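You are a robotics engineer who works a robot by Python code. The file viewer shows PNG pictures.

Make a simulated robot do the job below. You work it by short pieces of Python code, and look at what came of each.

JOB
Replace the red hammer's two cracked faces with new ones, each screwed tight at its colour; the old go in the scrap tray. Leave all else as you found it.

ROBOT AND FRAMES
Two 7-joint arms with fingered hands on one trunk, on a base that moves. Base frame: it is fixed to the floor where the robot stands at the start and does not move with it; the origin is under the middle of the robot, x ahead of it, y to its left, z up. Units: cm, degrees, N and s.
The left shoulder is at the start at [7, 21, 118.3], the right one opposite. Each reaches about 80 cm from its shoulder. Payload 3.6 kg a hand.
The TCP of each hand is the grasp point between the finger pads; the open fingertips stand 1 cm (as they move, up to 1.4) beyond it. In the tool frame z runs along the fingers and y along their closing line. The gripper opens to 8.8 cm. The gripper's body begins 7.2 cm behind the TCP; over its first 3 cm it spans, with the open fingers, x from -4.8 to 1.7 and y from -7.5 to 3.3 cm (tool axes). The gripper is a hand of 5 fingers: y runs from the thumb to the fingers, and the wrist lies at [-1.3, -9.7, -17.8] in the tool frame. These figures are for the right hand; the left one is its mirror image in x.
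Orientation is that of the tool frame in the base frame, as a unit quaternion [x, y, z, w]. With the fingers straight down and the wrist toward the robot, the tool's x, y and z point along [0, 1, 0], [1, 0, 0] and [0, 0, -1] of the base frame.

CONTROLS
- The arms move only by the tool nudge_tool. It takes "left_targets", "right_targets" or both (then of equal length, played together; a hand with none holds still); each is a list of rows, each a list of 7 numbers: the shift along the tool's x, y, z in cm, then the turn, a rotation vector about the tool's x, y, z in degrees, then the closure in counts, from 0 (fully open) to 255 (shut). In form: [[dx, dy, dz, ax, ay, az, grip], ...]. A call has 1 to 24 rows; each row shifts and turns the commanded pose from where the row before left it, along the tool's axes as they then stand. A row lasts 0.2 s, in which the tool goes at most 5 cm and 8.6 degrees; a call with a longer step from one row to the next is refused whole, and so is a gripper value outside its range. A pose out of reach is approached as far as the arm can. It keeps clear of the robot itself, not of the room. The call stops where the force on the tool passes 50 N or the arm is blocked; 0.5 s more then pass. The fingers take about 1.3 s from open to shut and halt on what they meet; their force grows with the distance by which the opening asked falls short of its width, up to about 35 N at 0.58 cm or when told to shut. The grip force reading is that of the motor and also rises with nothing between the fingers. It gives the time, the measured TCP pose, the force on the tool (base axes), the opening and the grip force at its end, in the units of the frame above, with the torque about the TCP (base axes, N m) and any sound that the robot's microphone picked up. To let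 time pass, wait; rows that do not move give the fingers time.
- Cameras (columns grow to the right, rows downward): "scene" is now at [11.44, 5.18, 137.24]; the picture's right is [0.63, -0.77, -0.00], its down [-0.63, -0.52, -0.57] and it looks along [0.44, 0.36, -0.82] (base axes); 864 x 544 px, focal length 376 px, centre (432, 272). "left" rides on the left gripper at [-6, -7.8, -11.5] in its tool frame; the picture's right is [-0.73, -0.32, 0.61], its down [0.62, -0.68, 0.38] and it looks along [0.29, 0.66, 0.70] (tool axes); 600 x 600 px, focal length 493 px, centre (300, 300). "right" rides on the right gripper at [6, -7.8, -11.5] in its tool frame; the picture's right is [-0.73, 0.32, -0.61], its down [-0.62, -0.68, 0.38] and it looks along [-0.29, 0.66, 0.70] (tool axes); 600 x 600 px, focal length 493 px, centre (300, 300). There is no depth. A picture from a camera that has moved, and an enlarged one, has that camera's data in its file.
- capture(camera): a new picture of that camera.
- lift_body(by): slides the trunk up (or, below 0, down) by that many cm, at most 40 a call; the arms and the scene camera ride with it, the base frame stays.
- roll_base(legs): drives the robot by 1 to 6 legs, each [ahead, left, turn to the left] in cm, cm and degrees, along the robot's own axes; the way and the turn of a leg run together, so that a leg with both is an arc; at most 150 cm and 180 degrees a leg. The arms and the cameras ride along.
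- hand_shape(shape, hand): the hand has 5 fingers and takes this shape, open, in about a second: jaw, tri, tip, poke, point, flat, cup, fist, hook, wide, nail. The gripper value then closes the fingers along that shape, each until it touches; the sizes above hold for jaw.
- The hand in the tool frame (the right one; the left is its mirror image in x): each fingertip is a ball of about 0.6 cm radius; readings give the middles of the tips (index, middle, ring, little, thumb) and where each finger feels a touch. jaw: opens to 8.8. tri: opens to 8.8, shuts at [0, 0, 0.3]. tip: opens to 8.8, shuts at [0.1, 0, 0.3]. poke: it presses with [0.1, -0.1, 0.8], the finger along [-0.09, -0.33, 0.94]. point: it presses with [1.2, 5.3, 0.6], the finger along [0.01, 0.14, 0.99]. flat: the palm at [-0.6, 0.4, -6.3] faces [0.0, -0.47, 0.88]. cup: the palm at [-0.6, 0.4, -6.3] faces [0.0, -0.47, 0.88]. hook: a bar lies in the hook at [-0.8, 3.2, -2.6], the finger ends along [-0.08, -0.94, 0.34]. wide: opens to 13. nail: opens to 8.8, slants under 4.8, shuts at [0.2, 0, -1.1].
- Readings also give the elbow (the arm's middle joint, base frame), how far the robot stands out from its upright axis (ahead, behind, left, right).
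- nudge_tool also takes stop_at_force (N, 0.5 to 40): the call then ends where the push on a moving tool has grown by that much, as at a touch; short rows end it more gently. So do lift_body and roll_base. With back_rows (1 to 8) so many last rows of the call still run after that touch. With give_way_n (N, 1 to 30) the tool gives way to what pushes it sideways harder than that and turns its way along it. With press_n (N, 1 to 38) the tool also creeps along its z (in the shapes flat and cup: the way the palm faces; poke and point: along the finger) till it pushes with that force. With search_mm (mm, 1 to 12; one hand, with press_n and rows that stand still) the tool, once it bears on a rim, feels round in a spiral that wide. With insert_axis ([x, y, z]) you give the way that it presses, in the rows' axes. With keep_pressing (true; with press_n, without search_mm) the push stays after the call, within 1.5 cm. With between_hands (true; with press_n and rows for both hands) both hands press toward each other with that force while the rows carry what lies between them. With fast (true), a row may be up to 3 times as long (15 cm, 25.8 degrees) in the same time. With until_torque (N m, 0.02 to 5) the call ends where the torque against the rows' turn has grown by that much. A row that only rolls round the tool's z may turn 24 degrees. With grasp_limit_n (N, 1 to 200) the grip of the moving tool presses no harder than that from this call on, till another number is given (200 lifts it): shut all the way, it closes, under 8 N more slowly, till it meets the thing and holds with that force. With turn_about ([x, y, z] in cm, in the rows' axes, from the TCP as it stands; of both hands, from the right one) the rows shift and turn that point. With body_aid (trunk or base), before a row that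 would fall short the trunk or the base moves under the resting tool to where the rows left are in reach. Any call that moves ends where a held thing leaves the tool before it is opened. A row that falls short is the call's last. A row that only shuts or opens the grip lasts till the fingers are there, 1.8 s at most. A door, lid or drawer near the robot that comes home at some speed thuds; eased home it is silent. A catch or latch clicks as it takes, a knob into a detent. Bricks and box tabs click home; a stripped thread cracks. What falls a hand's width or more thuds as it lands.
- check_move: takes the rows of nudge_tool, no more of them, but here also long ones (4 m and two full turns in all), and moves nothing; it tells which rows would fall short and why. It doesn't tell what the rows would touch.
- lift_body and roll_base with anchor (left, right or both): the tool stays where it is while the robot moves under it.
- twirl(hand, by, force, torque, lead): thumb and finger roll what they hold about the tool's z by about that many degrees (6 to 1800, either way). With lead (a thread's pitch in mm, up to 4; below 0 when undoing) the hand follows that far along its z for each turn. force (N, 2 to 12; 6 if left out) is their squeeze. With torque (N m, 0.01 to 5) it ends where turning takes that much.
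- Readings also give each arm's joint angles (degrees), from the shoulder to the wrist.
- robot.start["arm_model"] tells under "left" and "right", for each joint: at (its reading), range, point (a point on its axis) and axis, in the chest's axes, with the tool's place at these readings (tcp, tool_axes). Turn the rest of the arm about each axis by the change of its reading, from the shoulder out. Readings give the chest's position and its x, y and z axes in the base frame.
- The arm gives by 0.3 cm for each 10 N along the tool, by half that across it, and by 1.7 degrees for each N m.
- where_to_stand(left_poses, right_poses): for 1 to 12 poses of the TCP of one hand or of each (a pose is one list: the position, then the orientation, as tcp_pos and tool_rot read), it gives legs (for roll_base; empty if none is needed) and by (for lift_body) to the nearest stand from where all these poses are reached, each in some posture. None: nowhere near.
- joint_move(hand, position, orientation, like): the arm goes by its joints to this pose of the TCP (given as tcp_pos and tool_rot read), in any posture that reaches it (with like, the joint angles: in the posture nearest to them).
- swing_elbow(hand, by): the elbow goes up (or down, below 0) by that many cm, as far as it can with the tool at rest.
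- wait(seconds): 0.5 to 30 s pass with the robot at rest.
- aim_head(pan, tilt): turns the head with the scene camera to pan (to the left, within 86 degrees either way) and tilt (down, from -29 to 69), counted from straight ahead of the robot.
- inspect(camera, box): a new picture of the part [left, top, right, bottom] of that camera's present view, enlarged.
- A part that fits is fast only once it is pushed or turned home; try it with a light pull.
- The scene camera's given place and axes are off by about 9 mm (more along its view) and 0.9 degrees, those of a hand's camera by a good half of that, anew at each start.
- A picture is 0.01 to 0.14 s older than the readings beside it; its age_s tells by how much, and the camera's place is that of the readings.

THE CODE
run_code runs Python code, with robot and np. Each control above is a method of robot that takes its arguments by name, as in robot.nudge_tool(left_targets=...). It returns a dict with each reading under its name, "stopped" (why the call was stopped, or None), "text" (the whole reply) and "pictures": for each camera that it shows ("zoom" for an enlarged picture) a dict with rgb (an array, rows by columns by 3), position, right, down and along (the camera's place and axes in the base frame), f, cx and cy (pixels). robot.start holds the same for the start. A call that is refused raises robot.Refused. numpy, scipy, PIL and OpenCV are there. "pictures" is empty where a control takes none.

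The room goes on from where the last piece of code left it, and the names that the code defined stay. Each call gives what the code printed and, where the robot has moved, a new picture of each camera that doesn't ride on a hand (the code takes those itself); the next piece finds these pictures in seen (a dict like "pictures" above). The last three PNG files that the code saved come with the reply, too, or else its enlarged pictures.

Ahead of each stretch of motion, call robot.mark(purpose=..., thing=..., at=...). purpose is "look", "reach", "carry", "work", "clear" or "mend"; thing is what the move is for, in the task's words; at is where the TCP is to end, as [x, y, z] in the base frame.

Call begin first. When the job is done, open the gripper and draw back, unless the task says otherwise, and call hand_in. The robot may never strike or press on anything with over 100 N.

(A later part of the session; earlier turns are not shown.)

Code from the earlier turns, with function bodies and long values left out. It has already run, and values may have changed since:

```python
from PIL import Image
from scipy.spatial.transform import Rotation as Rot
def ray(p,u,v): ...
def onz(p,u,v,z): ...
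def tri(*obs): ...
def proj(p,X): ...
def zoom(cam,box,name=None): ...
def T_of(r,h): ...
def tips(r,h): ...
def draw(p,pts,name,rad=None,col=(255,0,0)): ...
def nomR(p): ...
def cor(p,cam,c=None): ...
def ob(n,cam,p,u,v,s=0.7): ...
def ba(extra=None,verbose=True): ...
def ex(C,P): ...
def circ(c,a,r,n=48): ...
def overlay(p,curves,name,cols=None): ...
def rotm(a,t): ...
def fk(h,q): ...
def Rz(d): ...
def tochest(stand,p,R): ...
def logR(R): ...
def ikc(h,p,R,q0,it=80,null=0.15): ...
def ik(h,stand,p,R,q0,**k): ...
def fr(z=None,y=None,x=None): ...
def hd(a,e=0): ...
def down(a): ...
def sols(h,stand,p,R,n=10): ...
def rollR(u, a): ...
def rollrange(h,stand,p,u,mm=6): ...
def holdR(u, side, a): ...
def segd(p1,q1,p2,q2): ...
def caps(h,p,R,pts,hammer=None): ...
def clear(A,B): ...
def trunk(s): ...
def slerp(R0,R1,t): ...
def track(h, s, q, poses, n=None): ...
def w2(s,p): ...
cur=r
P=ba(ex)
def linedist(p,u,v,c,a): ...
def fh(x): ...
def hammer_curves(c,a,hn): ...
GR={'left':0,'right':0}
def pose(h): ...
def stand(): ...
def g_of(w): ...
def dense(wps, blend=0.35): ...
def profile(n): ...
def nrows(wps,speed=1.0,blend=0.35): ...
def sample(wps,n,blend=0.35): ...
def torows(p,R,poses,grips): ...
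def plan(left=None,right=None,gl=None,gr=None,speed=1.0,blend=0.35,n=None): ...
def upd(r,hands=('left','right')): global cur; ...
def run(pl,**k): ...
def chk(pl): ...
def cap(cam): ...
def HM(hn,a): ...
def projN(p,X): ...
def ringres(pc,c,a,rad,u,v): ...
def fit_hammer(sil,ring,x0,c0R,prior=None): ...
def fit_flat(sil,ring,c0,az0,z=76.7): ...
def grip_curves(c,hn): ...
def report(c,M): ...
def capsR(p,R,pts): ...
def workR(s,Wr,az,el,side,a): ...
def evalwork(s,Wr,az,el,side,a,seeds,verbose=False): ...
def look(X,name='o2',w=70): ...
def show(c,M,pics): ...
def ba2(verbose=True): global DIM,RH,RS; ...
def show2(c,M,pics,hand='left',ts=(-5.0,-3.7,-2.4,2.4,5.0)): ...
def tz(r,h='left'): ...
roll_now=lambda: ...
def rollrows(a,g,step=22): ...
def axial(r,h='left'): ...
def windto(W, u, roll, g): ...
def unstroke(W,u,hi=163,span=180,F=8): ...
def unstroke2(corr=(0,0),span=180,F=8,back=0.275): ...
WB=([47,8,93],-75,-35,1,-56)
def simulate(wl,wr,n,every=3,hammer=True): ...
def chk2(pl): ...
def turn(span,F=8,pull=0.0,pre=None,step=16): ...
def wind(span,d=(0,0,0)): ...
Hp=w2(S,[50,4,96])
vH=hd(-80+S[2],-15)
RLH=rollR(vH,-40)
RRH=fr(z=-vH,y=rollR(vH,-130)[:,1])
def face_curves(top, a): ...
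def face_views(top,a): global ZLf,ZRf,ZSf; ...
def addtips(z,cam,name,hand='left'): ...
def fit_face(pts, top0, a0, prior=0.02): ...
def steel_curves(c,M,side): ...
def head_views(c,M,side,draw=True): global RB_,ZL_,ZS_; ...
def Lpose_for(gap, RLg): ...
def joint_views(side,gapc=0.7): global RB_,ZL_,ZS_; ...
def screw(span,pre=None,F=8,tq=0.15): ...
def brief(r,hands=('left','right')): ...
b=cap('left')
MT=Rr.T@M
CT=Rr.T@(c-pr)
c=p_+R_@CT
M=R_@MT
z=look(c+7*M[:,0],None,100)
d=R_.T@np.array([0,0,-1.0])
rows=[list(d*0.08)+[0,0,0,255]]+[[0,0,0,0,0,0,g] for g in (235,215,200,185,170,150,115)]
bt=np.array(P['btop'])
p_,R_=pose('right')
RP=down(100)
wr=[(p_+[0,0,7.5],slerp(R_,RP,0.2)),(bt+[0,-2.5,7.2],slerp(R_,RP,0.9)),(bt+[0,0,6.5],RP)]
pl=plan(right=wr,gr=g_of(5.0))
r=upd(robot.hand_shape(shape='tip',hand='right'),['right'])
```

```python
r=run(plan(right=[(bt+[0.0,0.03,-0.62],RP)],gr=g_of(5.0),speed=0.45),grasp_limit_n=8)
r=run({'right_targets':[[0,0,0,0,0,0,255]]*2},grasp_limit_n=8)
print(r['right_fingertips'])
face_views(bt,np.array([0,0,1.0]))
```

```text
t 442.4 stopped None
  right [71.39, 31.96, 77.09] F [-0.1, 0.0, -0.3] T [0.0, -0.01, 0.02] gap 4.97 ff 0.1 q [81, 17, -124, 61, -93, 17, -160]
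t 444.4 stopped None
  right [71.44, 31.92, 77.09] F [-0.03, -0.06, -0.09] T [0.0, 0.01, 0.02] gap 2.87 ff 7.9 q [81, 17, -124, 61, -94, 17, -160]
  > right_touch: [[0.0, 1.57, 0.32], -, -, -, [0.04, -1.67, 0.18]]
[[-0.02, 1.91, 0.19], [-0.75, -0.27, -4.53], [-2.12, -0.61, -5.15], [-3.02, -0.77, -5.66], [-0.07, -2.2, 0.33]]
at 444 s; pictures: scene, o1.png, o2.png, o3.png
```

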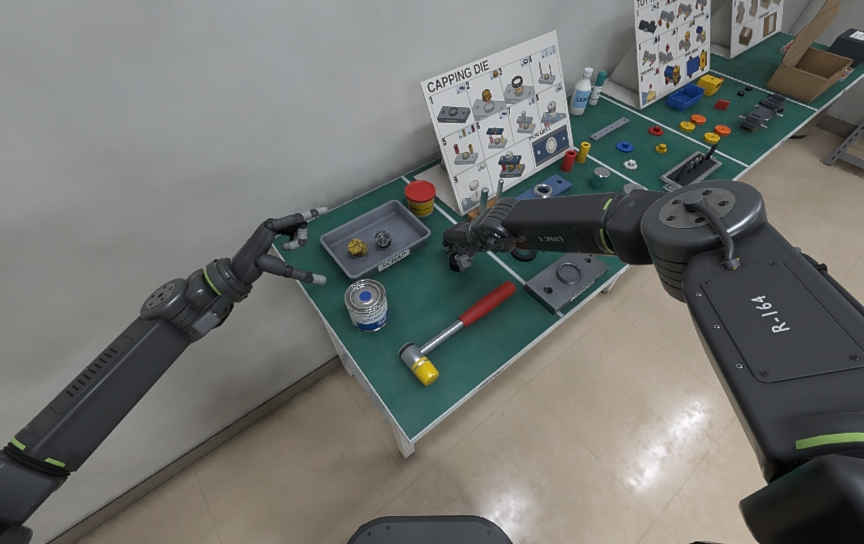

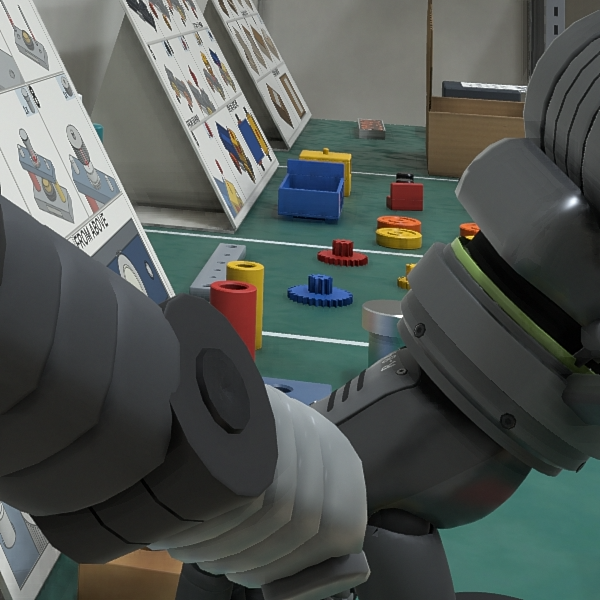

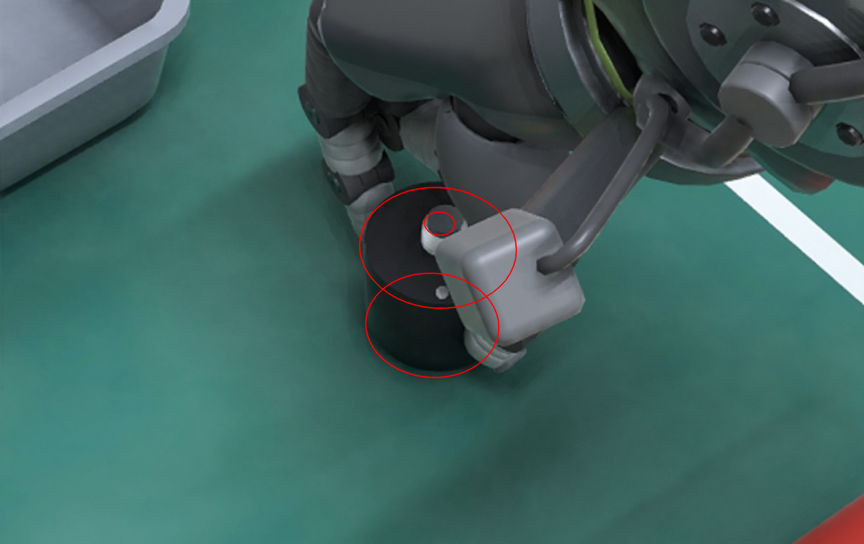

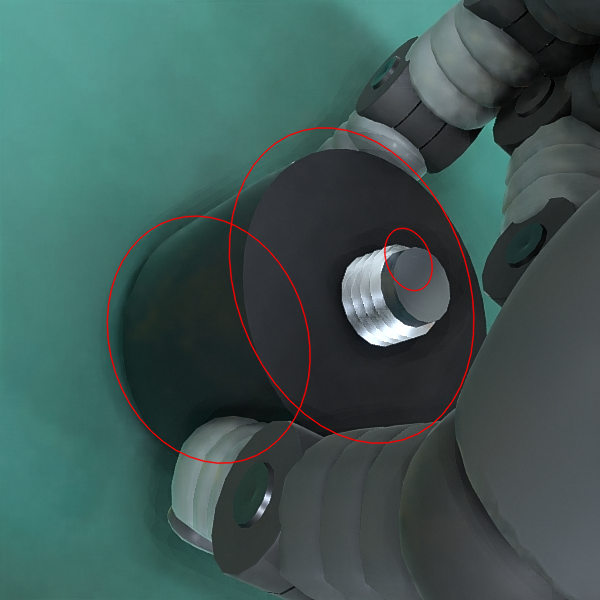

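```python
p_,R_=pose('right');pRH=Hp+1.0*vH
wr=[(p_+[0,0,8],R_),(pRH+[4,-1,-2],slerp(R_,RRH,0.75)),(pRH,RRH)]
wl=[(Hp-6*vH,RLH)]
pl=plan(left=wl,right=wr,gl=g_of(5.0),gr=255);chk(pl)
simulate(wl,wr,18,3,hammer=False)
```

```text
18 rows: every row is in reach
left fingertips at the last pose, as now bent (base frame): [[53.0, 29.4, 101.3], [47.3, 28.1, 98.1], [46.6, 29.2, 97.2], [46.0, 30.0, 96.7], [49.2, 23.8, 94.0]]
right fingertips at the last pose, as now bent (base frame): [[57.0, 26.2, 94.6], [61.1, 22.8, 94.2], [61.2, 21.6, 93.2], [61.3, 20.9, 92.5], [56.7, 23.0, 97.2]]
0 L [46. 28. 99.] 33 0.0 camL [32. 22. 99.] | R [71. 32. 79.] 9 0.0 g [-0. -0.  1.] clear 16.7 ('fing', 'cam')
3 L [47. 28. 98.] 27 0.0 camL [33. 22. 99.] | R [70. 31. 86.] 11 0.0 g [-0.2  0.   1. ] clear 14.7 ('fing', 'cam')
6 L [48. 27. 98.] 28 0.0 camL [34. 21. 99.] | R [67. 28. 89.] 16 0.0 g [-0.6  0.1  0.8] clear 14.2 ('fing', 'fing')
9 L [49. 27. 98.] 28 0.0 camL [35. 21. 99.] | R [64. 26. 91.] 27 0.0 g [-0.8  0.3  0.5] clear 9.9 ('fing', 'fing')
12 L [50. 27. 98.] 29 0.0 camL [36. 21. 99.] | R [62. 24. 93.] 37 0.0 g [-0.9  0.4  0.2] clear 5.9 ('fing', 'fing')
15 L [51. 27. 98.] 30 0.0 camL [37. 21. 99.] | R [58. 24. 95.] 44 0.0 g [-0.8  0.6 -0.2] clear 1.5 ('fing', 'fing')
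17 L [51. 27. 98.] 30 0.0 camL [37. 21. 98.] | R [57. 25. 96.] 48 0.0 g [-0.7  0.6 -0.3] clear 0.0 ('fing', 'fing')
at 444 s; pictures: scene
```

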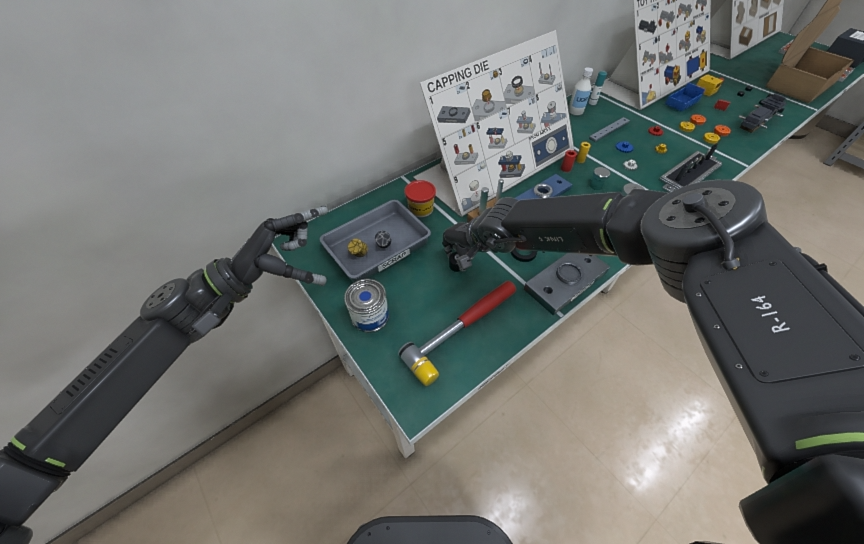

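```python
robot.mark(purpose='carry',thing='new black face',at=pRH.round(1).tolist())
r=run(pl,grasp_limit_n=8)
p_,R_=pose('right');ft=p_+R_@np.array([0,-0.08,-0.68]);fa=-R_[:,2]
face_views(ft,fa)
```

```text
t 448.4 stopped None
  left [51.04, 26.63, 97.85] F [0.0, 0.2, 0.0] T [-0.02, -0.01, 0.02] gap 4.79 ff 0.2 q [8, 35, -20, 103, 140, -33, -59]
  right [57.24, 24.57, 95.78] F [0.6, -1.1, -0.8] T [-0.01, 0.0, 0.0] gap 2.91 ff 8.1 q [52, 40, -79, 96, -27, 16, -145]
  > right_touch: [[-0.03, 1.67, 0.3], -, -, -, [-0.16, -1.6, 0.14]]
at 448 s; pictures: scene, o1.png, o2.png, o3.png
```

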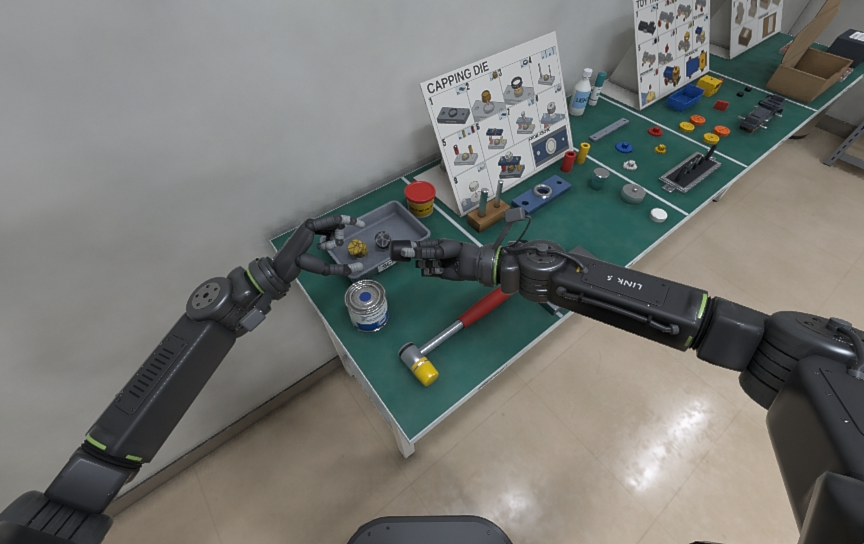

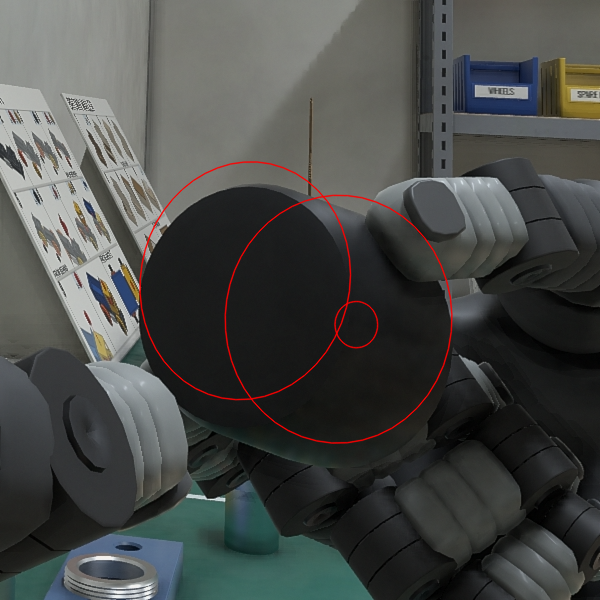

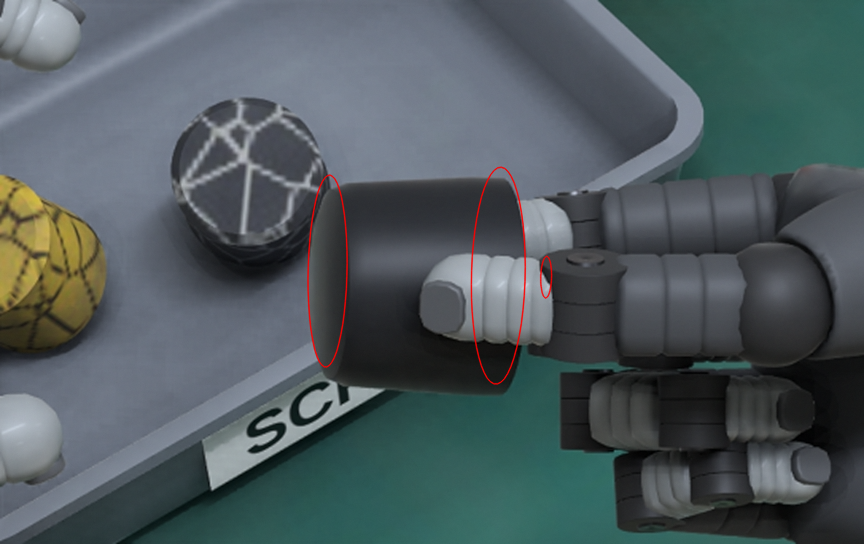

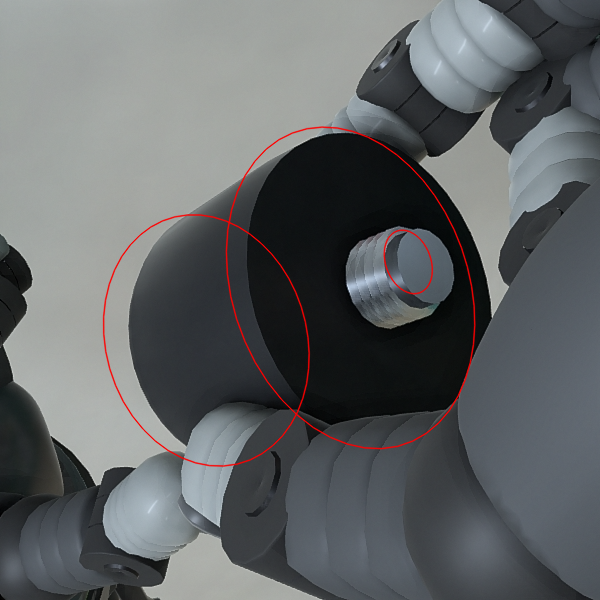

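```python
pts=[(ZLf,'left',-2.75,1.5,139,300),(ZLf,'left',-2.75,1.5,250,185),(ZLf,'left',-2.75,1.5,175,214),(ZLf,'left',-2.75,1.5,163,372),(ZLf,'left',0,1.72,345,468),
(ZSf,'scene',-2.75,1.5,308,285),(ZSf,'scene',-2.75,1.5,334,186),(ZSf,'scene',-2.75,1.5,333,380),(ZSf,'scene',0,1.72,503,178),(ZSf,'scene',0,1.72,497,394),
(ZRf,'right',0.8,0,426,267),(ZRf,'right',0,1.72,247,250),(ZRf,'right',0,1.72,345,133),(ZRf,'right',0,1.72,282,372),(ZRf,'right',0,1.72,490,310),(ZRf,'right',-2.75,1.5,128,320),(ZRf,'right',-2.75,1.5,150,247),(ZRf,'right',-2.75,1.5,165,420)]
ft2,fa2=fit_face(pts,ft,fa);print(ft,fa,ft2,fa2,vH)
for i,(z,cam) in enumerate(((ZLf,'left'),(ZSf,'scene'),(ZRf,'right'))):overlay(cor(z,cam),face_curves(ft2,fa2),'o%d'%(i+1))
pl_,Rl=pose('left');print('in left tool',Rl.T@(ft2-pl_),Rl.T@fa2)
print(cur['left_fingertips'])
```

```text
res [ 0.03 -0.03  0.03 -0.06  0.08  0.04  0.06  0.05  0.03 -0.03  0.    0.04
  0.02  0.02 -0.05  0.   -0.04 -0.03 -0.   -0.06]
[57.87 24.33 95.66] [ 0.93 -0.27 -0.25] [57.85 24.27 95.41] [ 0.93 -0.27 -0.24] [ 0.93 -0.27 -0.26]
in left tool [ 0.03 -0.61  7.59] [-0.02  0.01  1.  ]
[[-0.01, 3.03, 0.31], [0.77, -0.34, -4.02], [2.08, -0.54, -4.6], [3.14, -0.71, -5.23], [0.01, -3.16, 0.29]]
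at 448 s; pictures: o1.png, o2.png, o3.png
```

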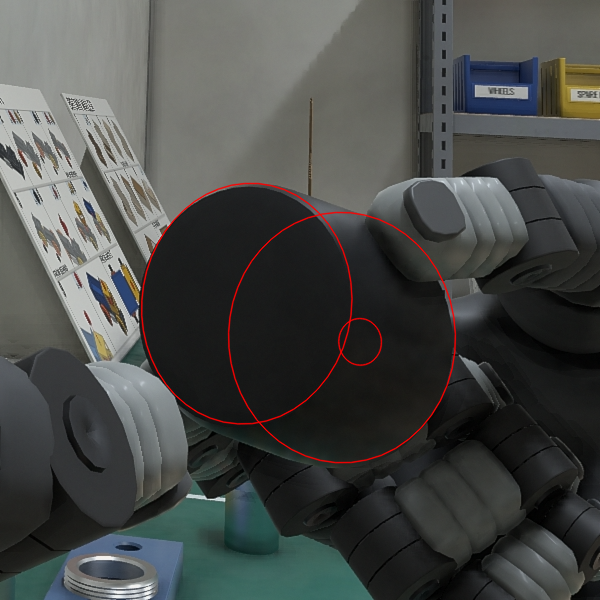

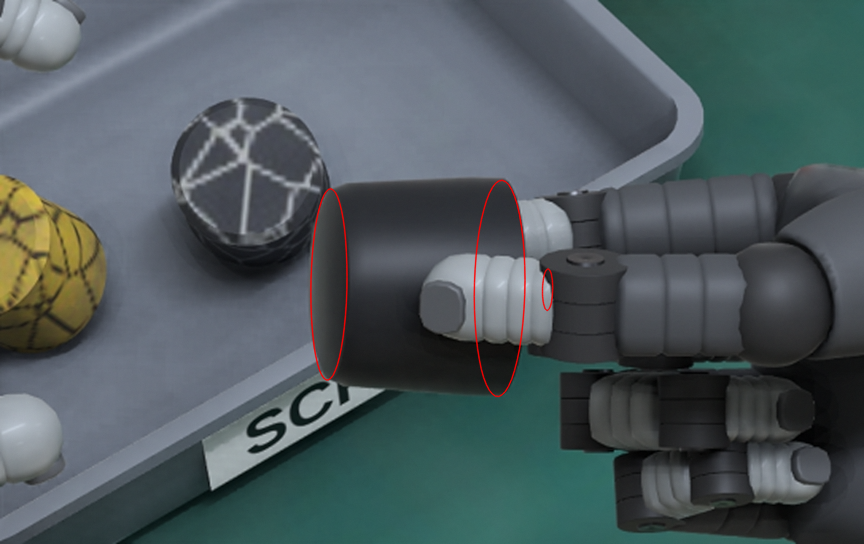

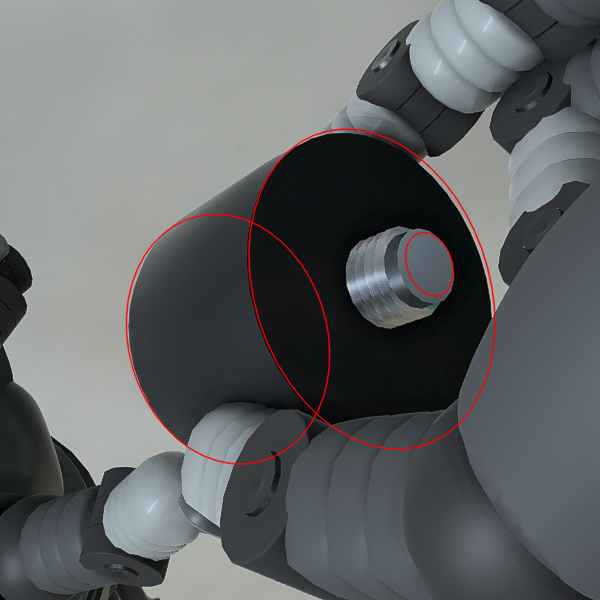

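```python
ft,fa=ft2,fa2
pl_,Rl=pose('left');RLt=fr(z=fa,y=Rl[:,1]);pt=ft-1.58*fa
robot.mark(purpose='reach',thing='new black face',at=pt.round(1).tolist())
r=run(plan(left=[(pt-2.5*fa,RLt),(pt,RLt)],gl=g_of(4.8),speed=0.4),stop_at_force=4)
pl_,Rl=pose('left');print('in left tool',Rl.T@(ft-pl_),Rl.T@fa, r['left_fingertips'])
face_views(ft,fa)
```

```text
t 451.9 stopped None
  left [56.18, 24.64, 95.63] F [0.1, -0.3, -0.5] T [0.01, 0.0, 0.0] gap 4.78 ff 0.1 q [10, 26, -25, 99, 136, -32, -61]
  > right_touch: [[0.0, 1.62, 0.3], -, -, -, [0.04, -1.68, 0.17]]
in left tool [-0.02  0.24  1.71] [0.01 0.01 1.  ] [[-0.01, 3.03, 0.31], [0.77, -0.34, -4.02], [2.08, -0.54, -4.6], [3.14, -0.71, -5.23], [-0.05, -3.07, 0.23]]
at 452 s; pictures: scene, o1.png, o2.png, o3.png
```

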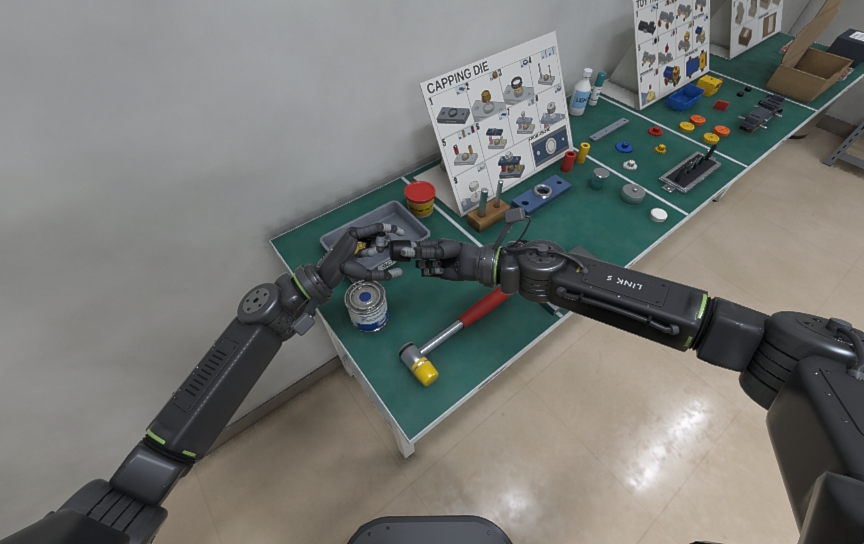

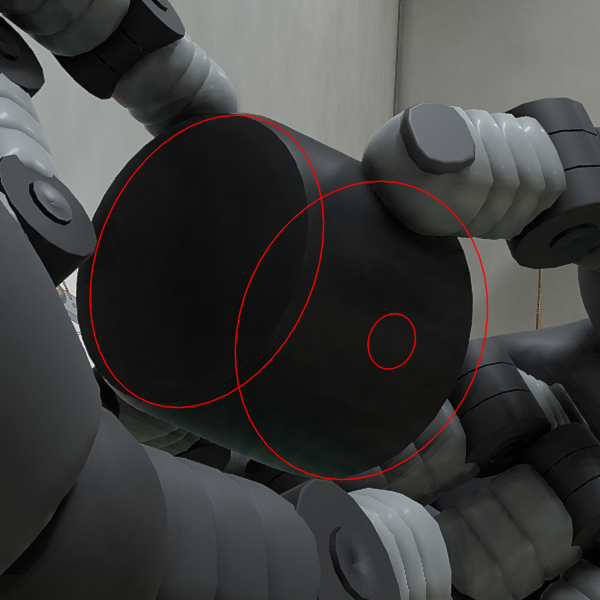

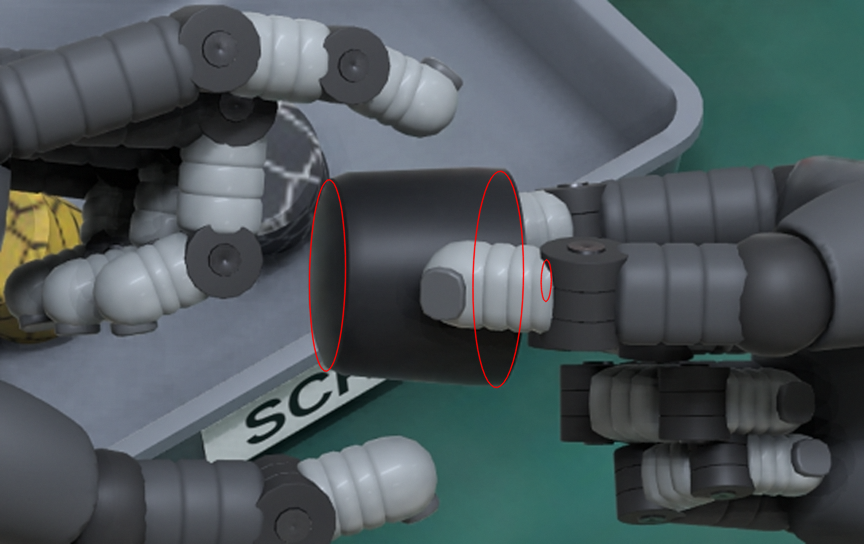

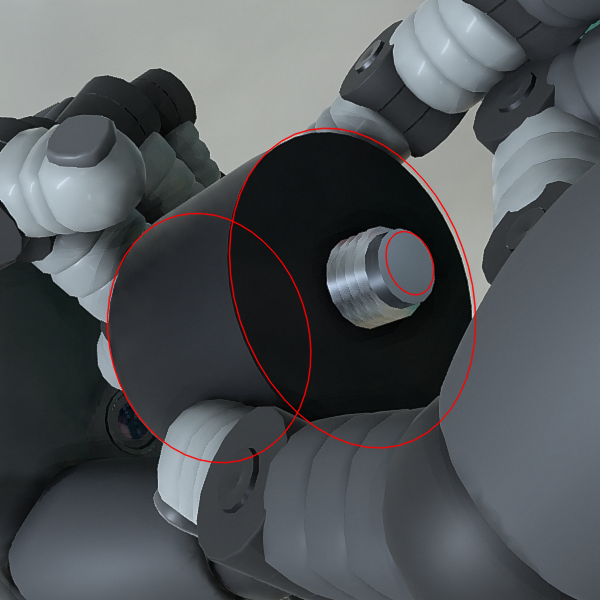

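```python
r=run({'left_targets':[[0.05,0.27,0.08,0,0,0,g_of(4.4)],[0,0,0,0,0,0,255],[0,0,0,0,0,0,255]]},grasp_limit_n=8)
pl_,Rl=pose('left');print('in left tool',Rl.T@(ft-pl_),Rl.T@fa, r['left_fingertips'],axial(r))
face_views(ft,fa)
```

```text
t 453.7 stopped None
  left [56.39, 24.79, 95.81] F [-0.08, -0.43, 0.44] T [0.01, -0.01, 0.01] gap 2.86 ff 8.2 q [11, 26, -25, 98, 136, -32, -61]
  > left_touch: [[-0.08, 1.53, 0.26], -, -, -, [-0.03, -1.8, 0.21]]
  > right_touch: [[0.0, 1.54, 0.26], -, -, -, [0.03, -1.77, 0.24]]
in left tool [-0.04 -0.05  1.6 ] [0.01 0.   1.  ] [[0.05, 1.83, 0.33], [0.75, -0.3, -4.41], [2.16, -0.59, -5.0], [2.98, -0.77, -5.41], [0.04, -2.25, 0.27]] [-0.62  0.06 -0.06]
at 454 s; pictures: scene, o1.png, o2.png, o3.png
```

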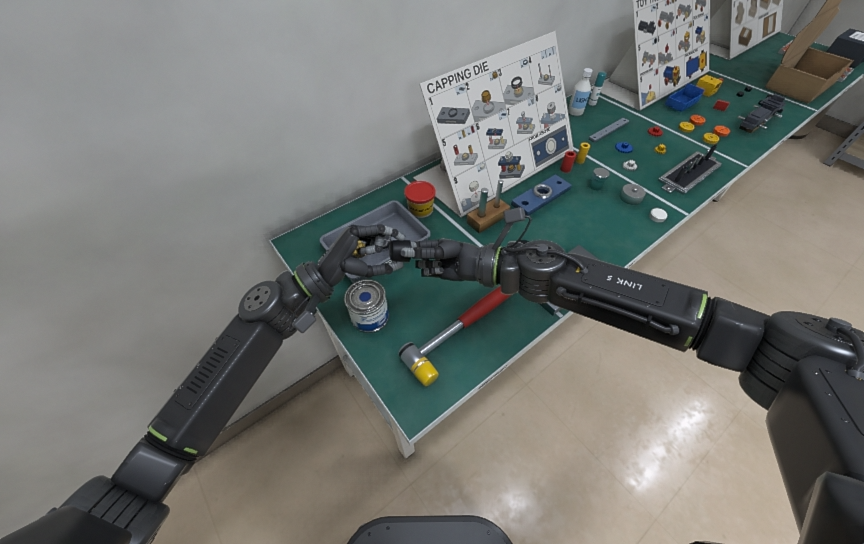

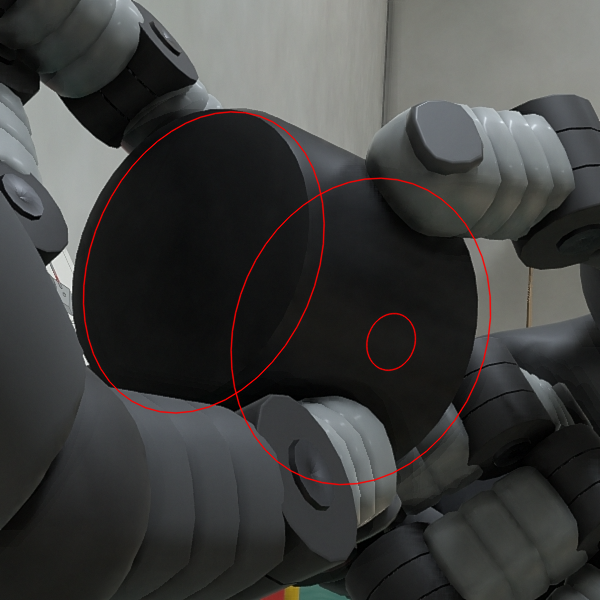

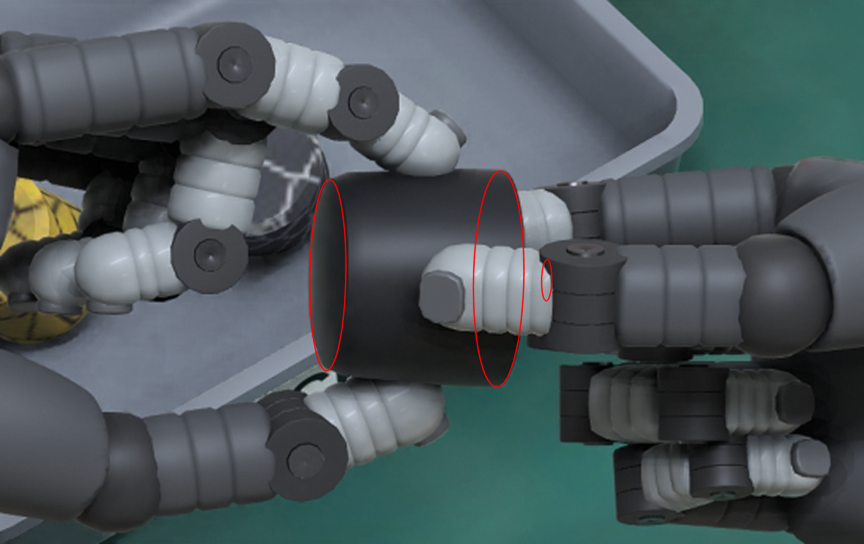

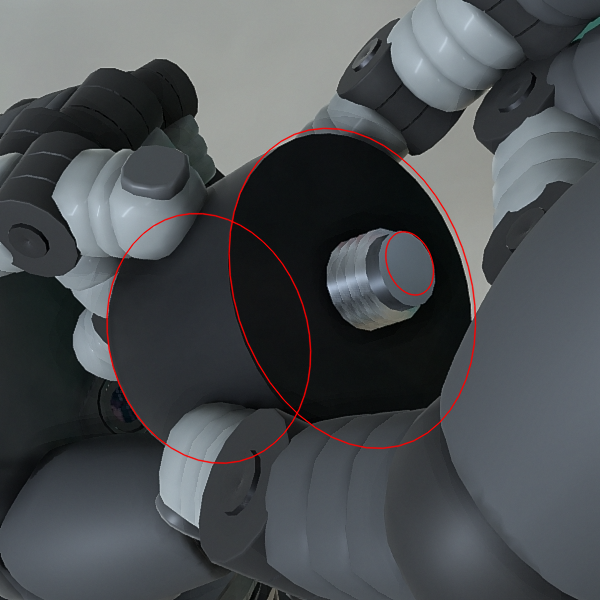

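```python
p_,R_=pose('right')
robot.mark(purpose='clear',thing='new black face',at=(p_-4*R_[:,2]).round(1).tolist())
g=g_of(5.0)
r=run({'right_targets':[[0,0,0,0,0,0,g],[0,0,-0.8,0,0,0,g],[0,0,-1.6,0,0,0,g],[0,0,-1.2,0,0,0,g],[0,0,-0.4,0,0,0,g]]})
face_views(ft,fa)
```

```text
t 456.1 stopped None
  right [61.0, 23.73, 94.7] F [-0.4, -0.7, -0.4] T [-0.02, -0.03, 0.02] gap 5.03 ff 0.0 q [50, 44, -77, 93, -22, 22, -150]
  > left_touch: [[0.0, 1.55, 0.32], -, -, -, [-0.04, -1.83, 0.3]]
at 456 s; pictures: scene, o1.png, o2.png, o3.png
```

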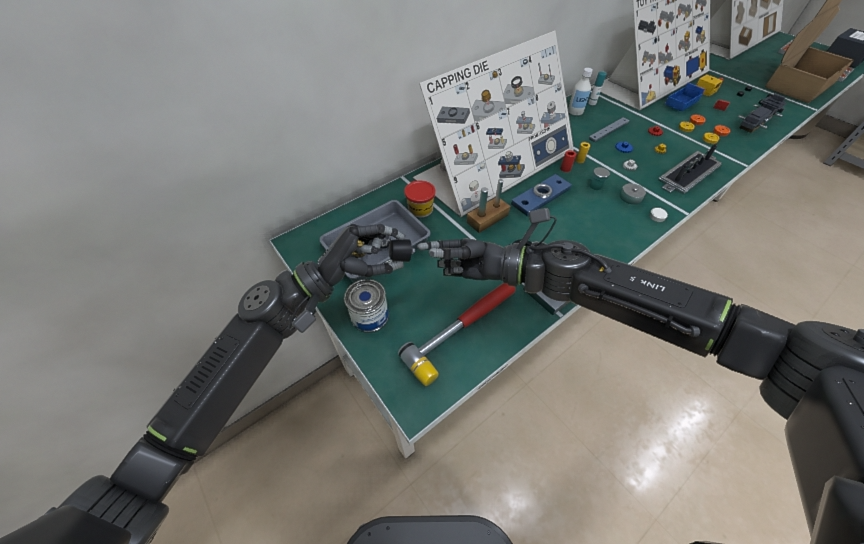

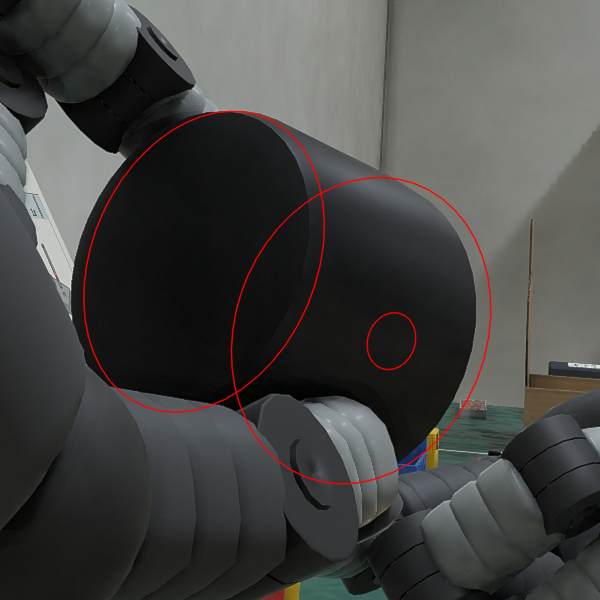

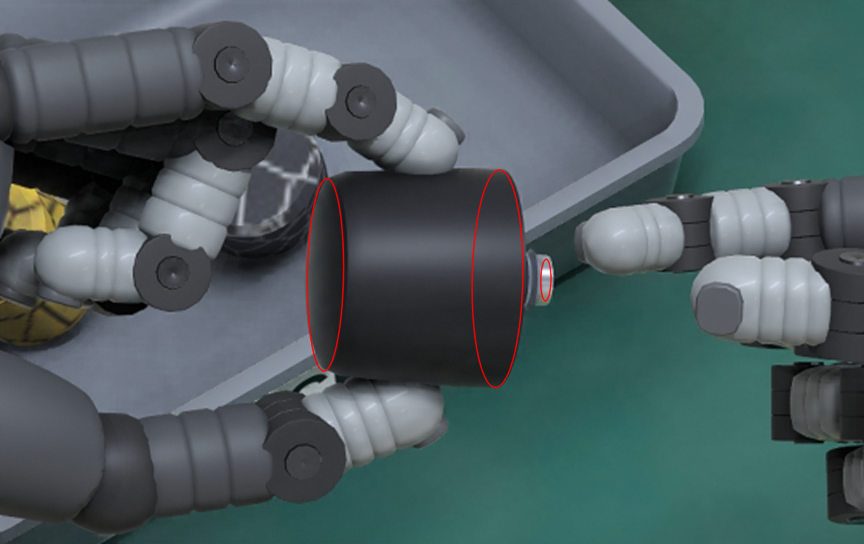

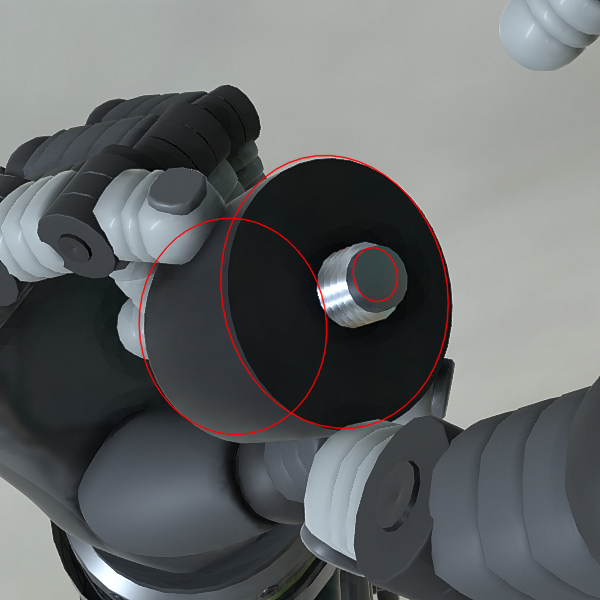

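```python
pl_,Rl=pose('left');LT=np.array([0.0,-0.05,1.57]);LA=np.array([0,0,1.0])
c0=np.array([54.2,16.2,76.65]);M0=HM(hd(12,-0.4),hd(102))
ZH=look(c0+9*M0[:,0],None,80)
overlay(cor(ZH,'scene'),steel_curves(c0,M0,1),'o2')
Image.fromarray(ZH['rgb']).save('o1.png')
```

```text
at 456 s; pictures: o2.png, o1.png
```

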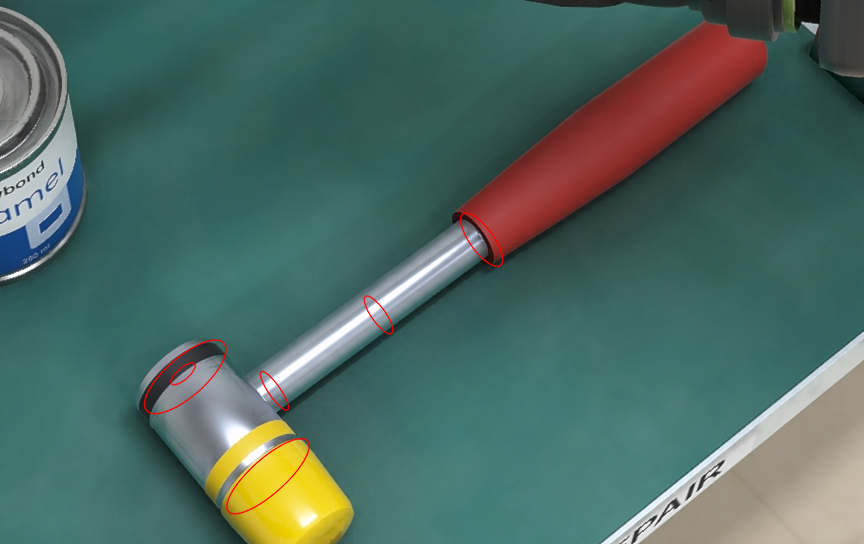

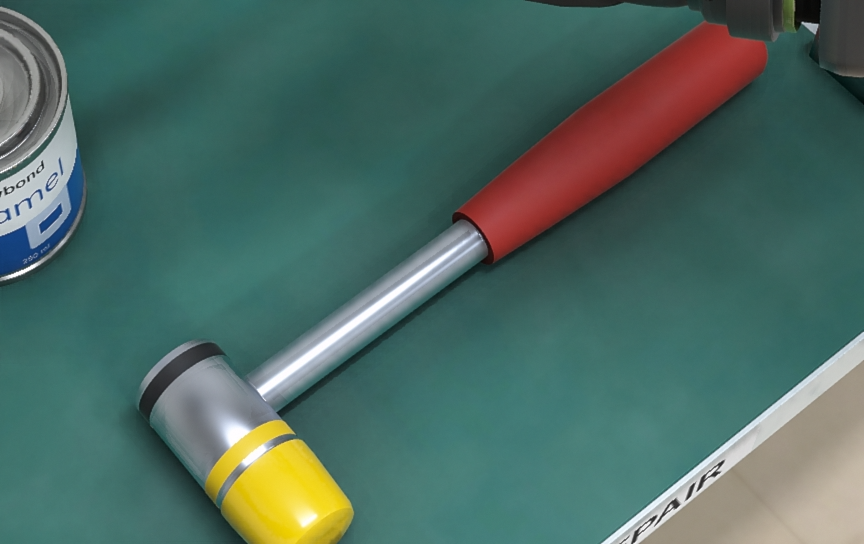

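```python
sil=[(ZH,'scene','s',256,371),(ZH,'scene','s',286,407),(ZH,'scene','s',452,224),(ZH,'scene','s',482,262),(ZH,'scene','h',152,424),(ZH,'scene','h',205,490),(ZH,'scene','h',232,364),(ZH,'scene','h',292,430),(ZH,'scene','g',640,67),(ZH,'scene','g',690,132)]
HC,HAz=fit_flat(sil,[],c0,12,z=76.65);print(HC,HAz)
Mf=HM(hd(HAz,-0.4),hd(HAz+90));overlay(cor(ZH,'scene'),steel_curves(HC,Mf,1)+grip_curves(HC,Mf[:,0]),'o2')
RG=down(HAz+90);pG=HC+14.3*hd(HAz);pG[2]=76.0;print(pG)
p_,R_=pose('right')
wr=[(p_+[3.5,-2,-2],slerp(R_,RG,0.4)),(pG+[0,0,7.5],RG)]
# left: to the standoff of the black work pose
pW,RW=workR(stand(),*WB);cW=pW+RW@CT;MW=RW@MT;print(pW,Rot.from_matrix(RW).as_quat(),cW,MW.round(2))
uW=-MW[:,1];print(uW)
pl_,Rl=pose('left');print(np.degrees(logR(rollR(uW,0).T@Rl)))
```

```text
res [-0.01  0.02  0.11  0.04 -0.04 -0.02 -0.07  0.01 -0.08 -0.04]
[54.01 16.27 76.65] 12.245891056975424
[67.98 19.31 76.  ]
[61.12 32.02 98.49] [-0.6   0.71  0.38  0.02] [54.4  23.29 90.82] [[ 0.58 -0.8   0.15]
 [ 0.46  0.16 -0.88]
 [ 0.68  0.57  0.46]]
[ 0.8  -0.16 -0.57]
[-18.33 -12.39 -37.18]
at 456 s; pictures: o2.png
```

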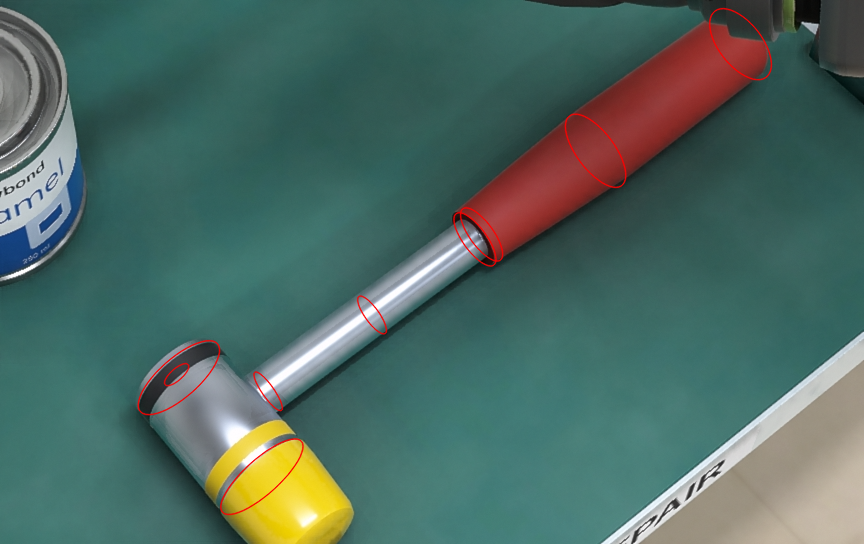

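```python
holeW=cW+2.4*MW[:,1];RLs=rollR(uW,-65);pLs=holeW-9.5*uW;print(pLs)
wl=[(pLs,RLs)]
pl=plan(left=wl,right=wr,gl=255,gr=g_of(5.0));chk(pl)
simulate(wl,wr,18,3,hammer=False)
```

```text
[44.83 25.18 97.65]
17 rows: every row is in reach
left fingertips at the last pose, as now bent (base frame): [[45.8, 26.7, 98.0], [40.6, 26.2, 99.9], [39.4, 26.7, 99.1], [38.6, 27.3, 98.6], [44.2, 23.3, 96.8]]
right fingertips at the last pose, as now bent (base frame): [[67.2, 22.2, 83.2], [68.6, 19.0, 87.5], [70.0, 19.0, 88.2], [71.0, 19.2, 88.7], [68.6, 16.1, 83.2]]
0 L [56. 25. 96.] 39 0.0 camL [42. 19. 97.] | R [61. 24. 95.] 39 0.0 g [-0.8  0.6 -0.2] clear -1.6 ('fing', 'fing')
3 L [54. 25. 96.] 38 0.0 camL [41. 18. 98.] | R [63. 23. 94.] 35 0.0 g [-0.9  0.5  0.1] clear 2.2 ('fing', 'fing')
6 L [52. 25. 97.] 32 0.0 camL [ 39.  18. 100.] | R [64. 22. 92.] 31 0.0 g [-0.9  0.3  0.4] clear 6.3 ('fing', 'fing')
9 L [50. 25. 97.] 26 0.0 camL [ 38.  18. 102.] | R [65. 21. 90.] 26 0.0 g [-0.7  0.2  0.7] clear 10.5 ('fing', 'fing')
12 L [48. 25. 97.] 21 0.0 camL [ 36.  17. 104.] | R [67. 20. 87.] 26 0.0 g [-0.4  0.1  0.9] clear 14.8 ('fing', 'fing')
15 L [46. 25. 98.] 16 0.0 camL [ 35.  17. 105.] | R [68. 20. 84.] 35 0.0 g [-0.1  0.   1. ] clear 17.4 ('fing', 'cam')
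17 L [45. 25. 98.] 15 0.0 camL [ 35.  17. 106.] | R [68. 19. 84.] 31 0.0 g [-0.  0.  1.] clear 18.2 ('fing', 'cam')
at 456 s; pictures: scene
```

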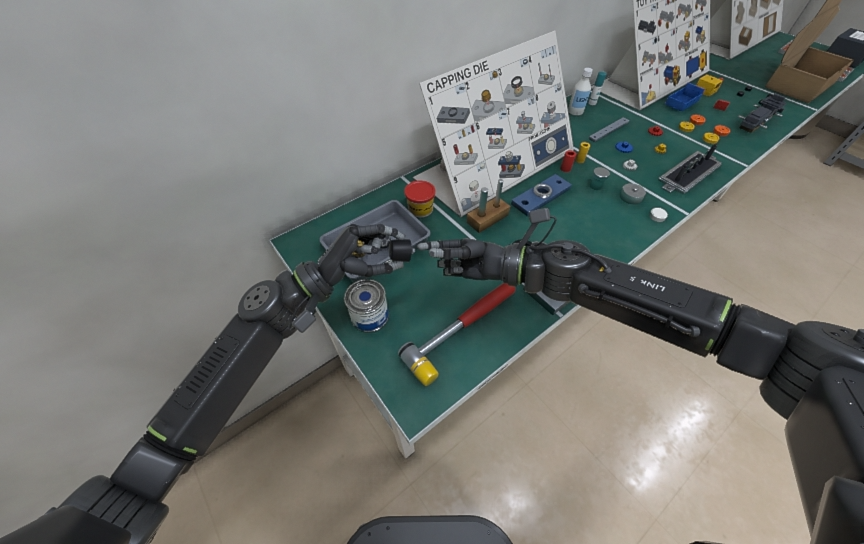

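```python
robot.mark(purpose='reach',thing='red hammer',at=pG.round(1).tolist())
r=run(pl)
r=upd(robot.hand_shape(shape='jaw',hand='right'),['right']);GR['right']=0
b=cap('right');overlay(cor(b,'right'),steel_curves(HC,Mf,1)+grip_curves(HC,Mf[:,0]),'o3')
ZH=look(HC+9*Mf[:,0],None,90);overlay(cor(ZH,'scene'),steel_curves(HC,Mf,1)+grip_curves(HC,Mf[:,0]),'o2')
```

```text
t 460.7 stopped None
  left [44.96, 25.22, 97.71] F [0.0, 0.1, -0.2] T [0.01, -0.01, -0.02] gap 2.49 ff 7.8 q [49, 77, -77, 130, 155, 14, -36]
  right [67.88, 19.14, 83.51] F [0.2, -0.4, -0.4] T [0.02, 0.03, 0.01] gap 5.03 ff 0.0 q [88, 41, -118, 107, -136, 34, -125]
  > left_touch: [[0.05, 1.45, 0.37], -, -, -, [-0.02, -1.76, 0.27]]
t 461.6 stopped None
  right [67.88, 19.14, 83.51] F [-1.1, 0.9, 0.3] T [0.04, 0.01, 0.01] gap 7.74 ff 0.1 q [88, 41, -118, 107, -136, 34, -125]
  > left_touch: [[-0.03, 1.53, 0.45], -, -, -, [0.01, -1.85, 0.3]]
at 464 s; pictures: scene, o3.png, o2.png
```

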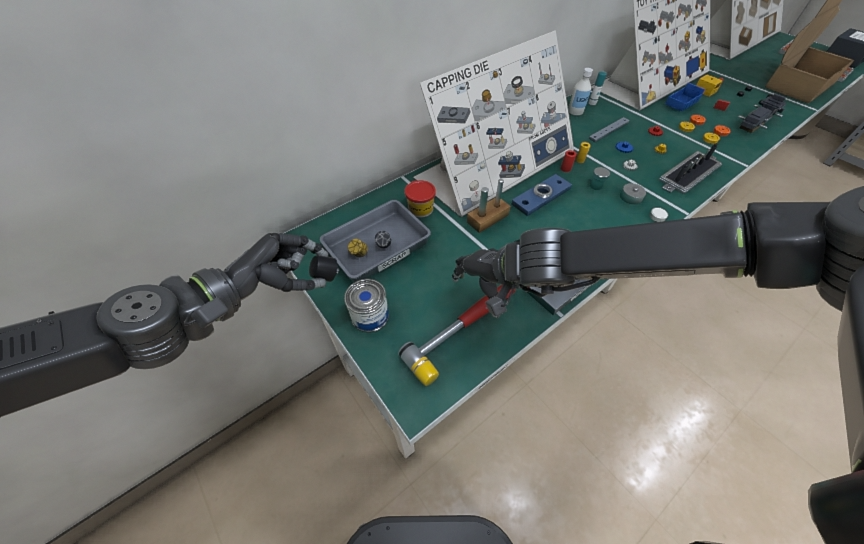

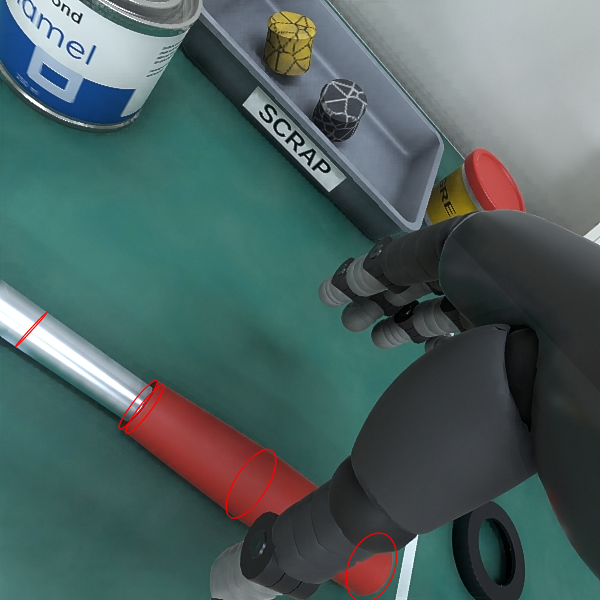

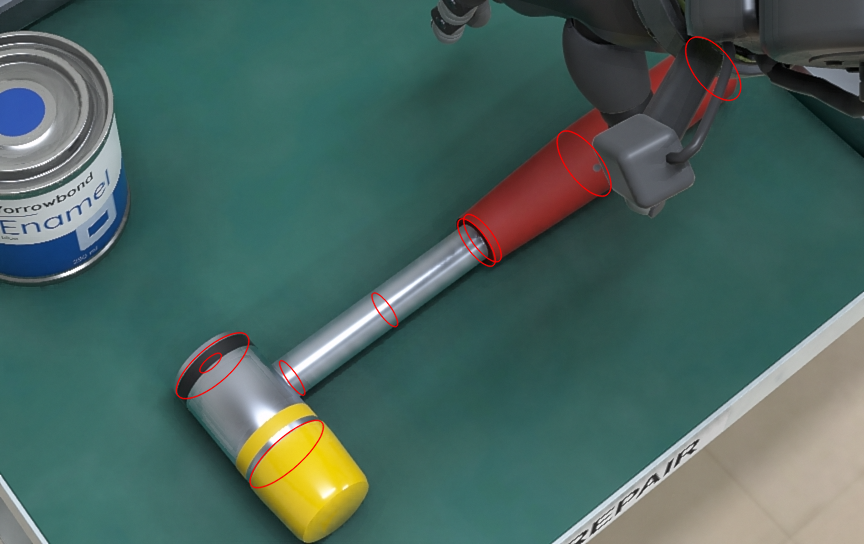

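```python
pl_,Rl=pose('left');face_views(pl_+Rl@LT,Rl@LA)
b=cap('left');Image.fromarray(b['rgb']).save('o3.png')
print(cur['left_fingertips'],cur['left_finger_gap'],cur['left_finger_force'])
```

```text
[[0.02, 1.86, 0.31], [0.71, -0.21, -4.88], [2.05, -0.42, -5.5], [3.08, -0.51, -5.87], [0.14, -2.19, 0.34]] 2.51 7.7
at 470 s; pictures: o1.png, o2.png, o3.png
```

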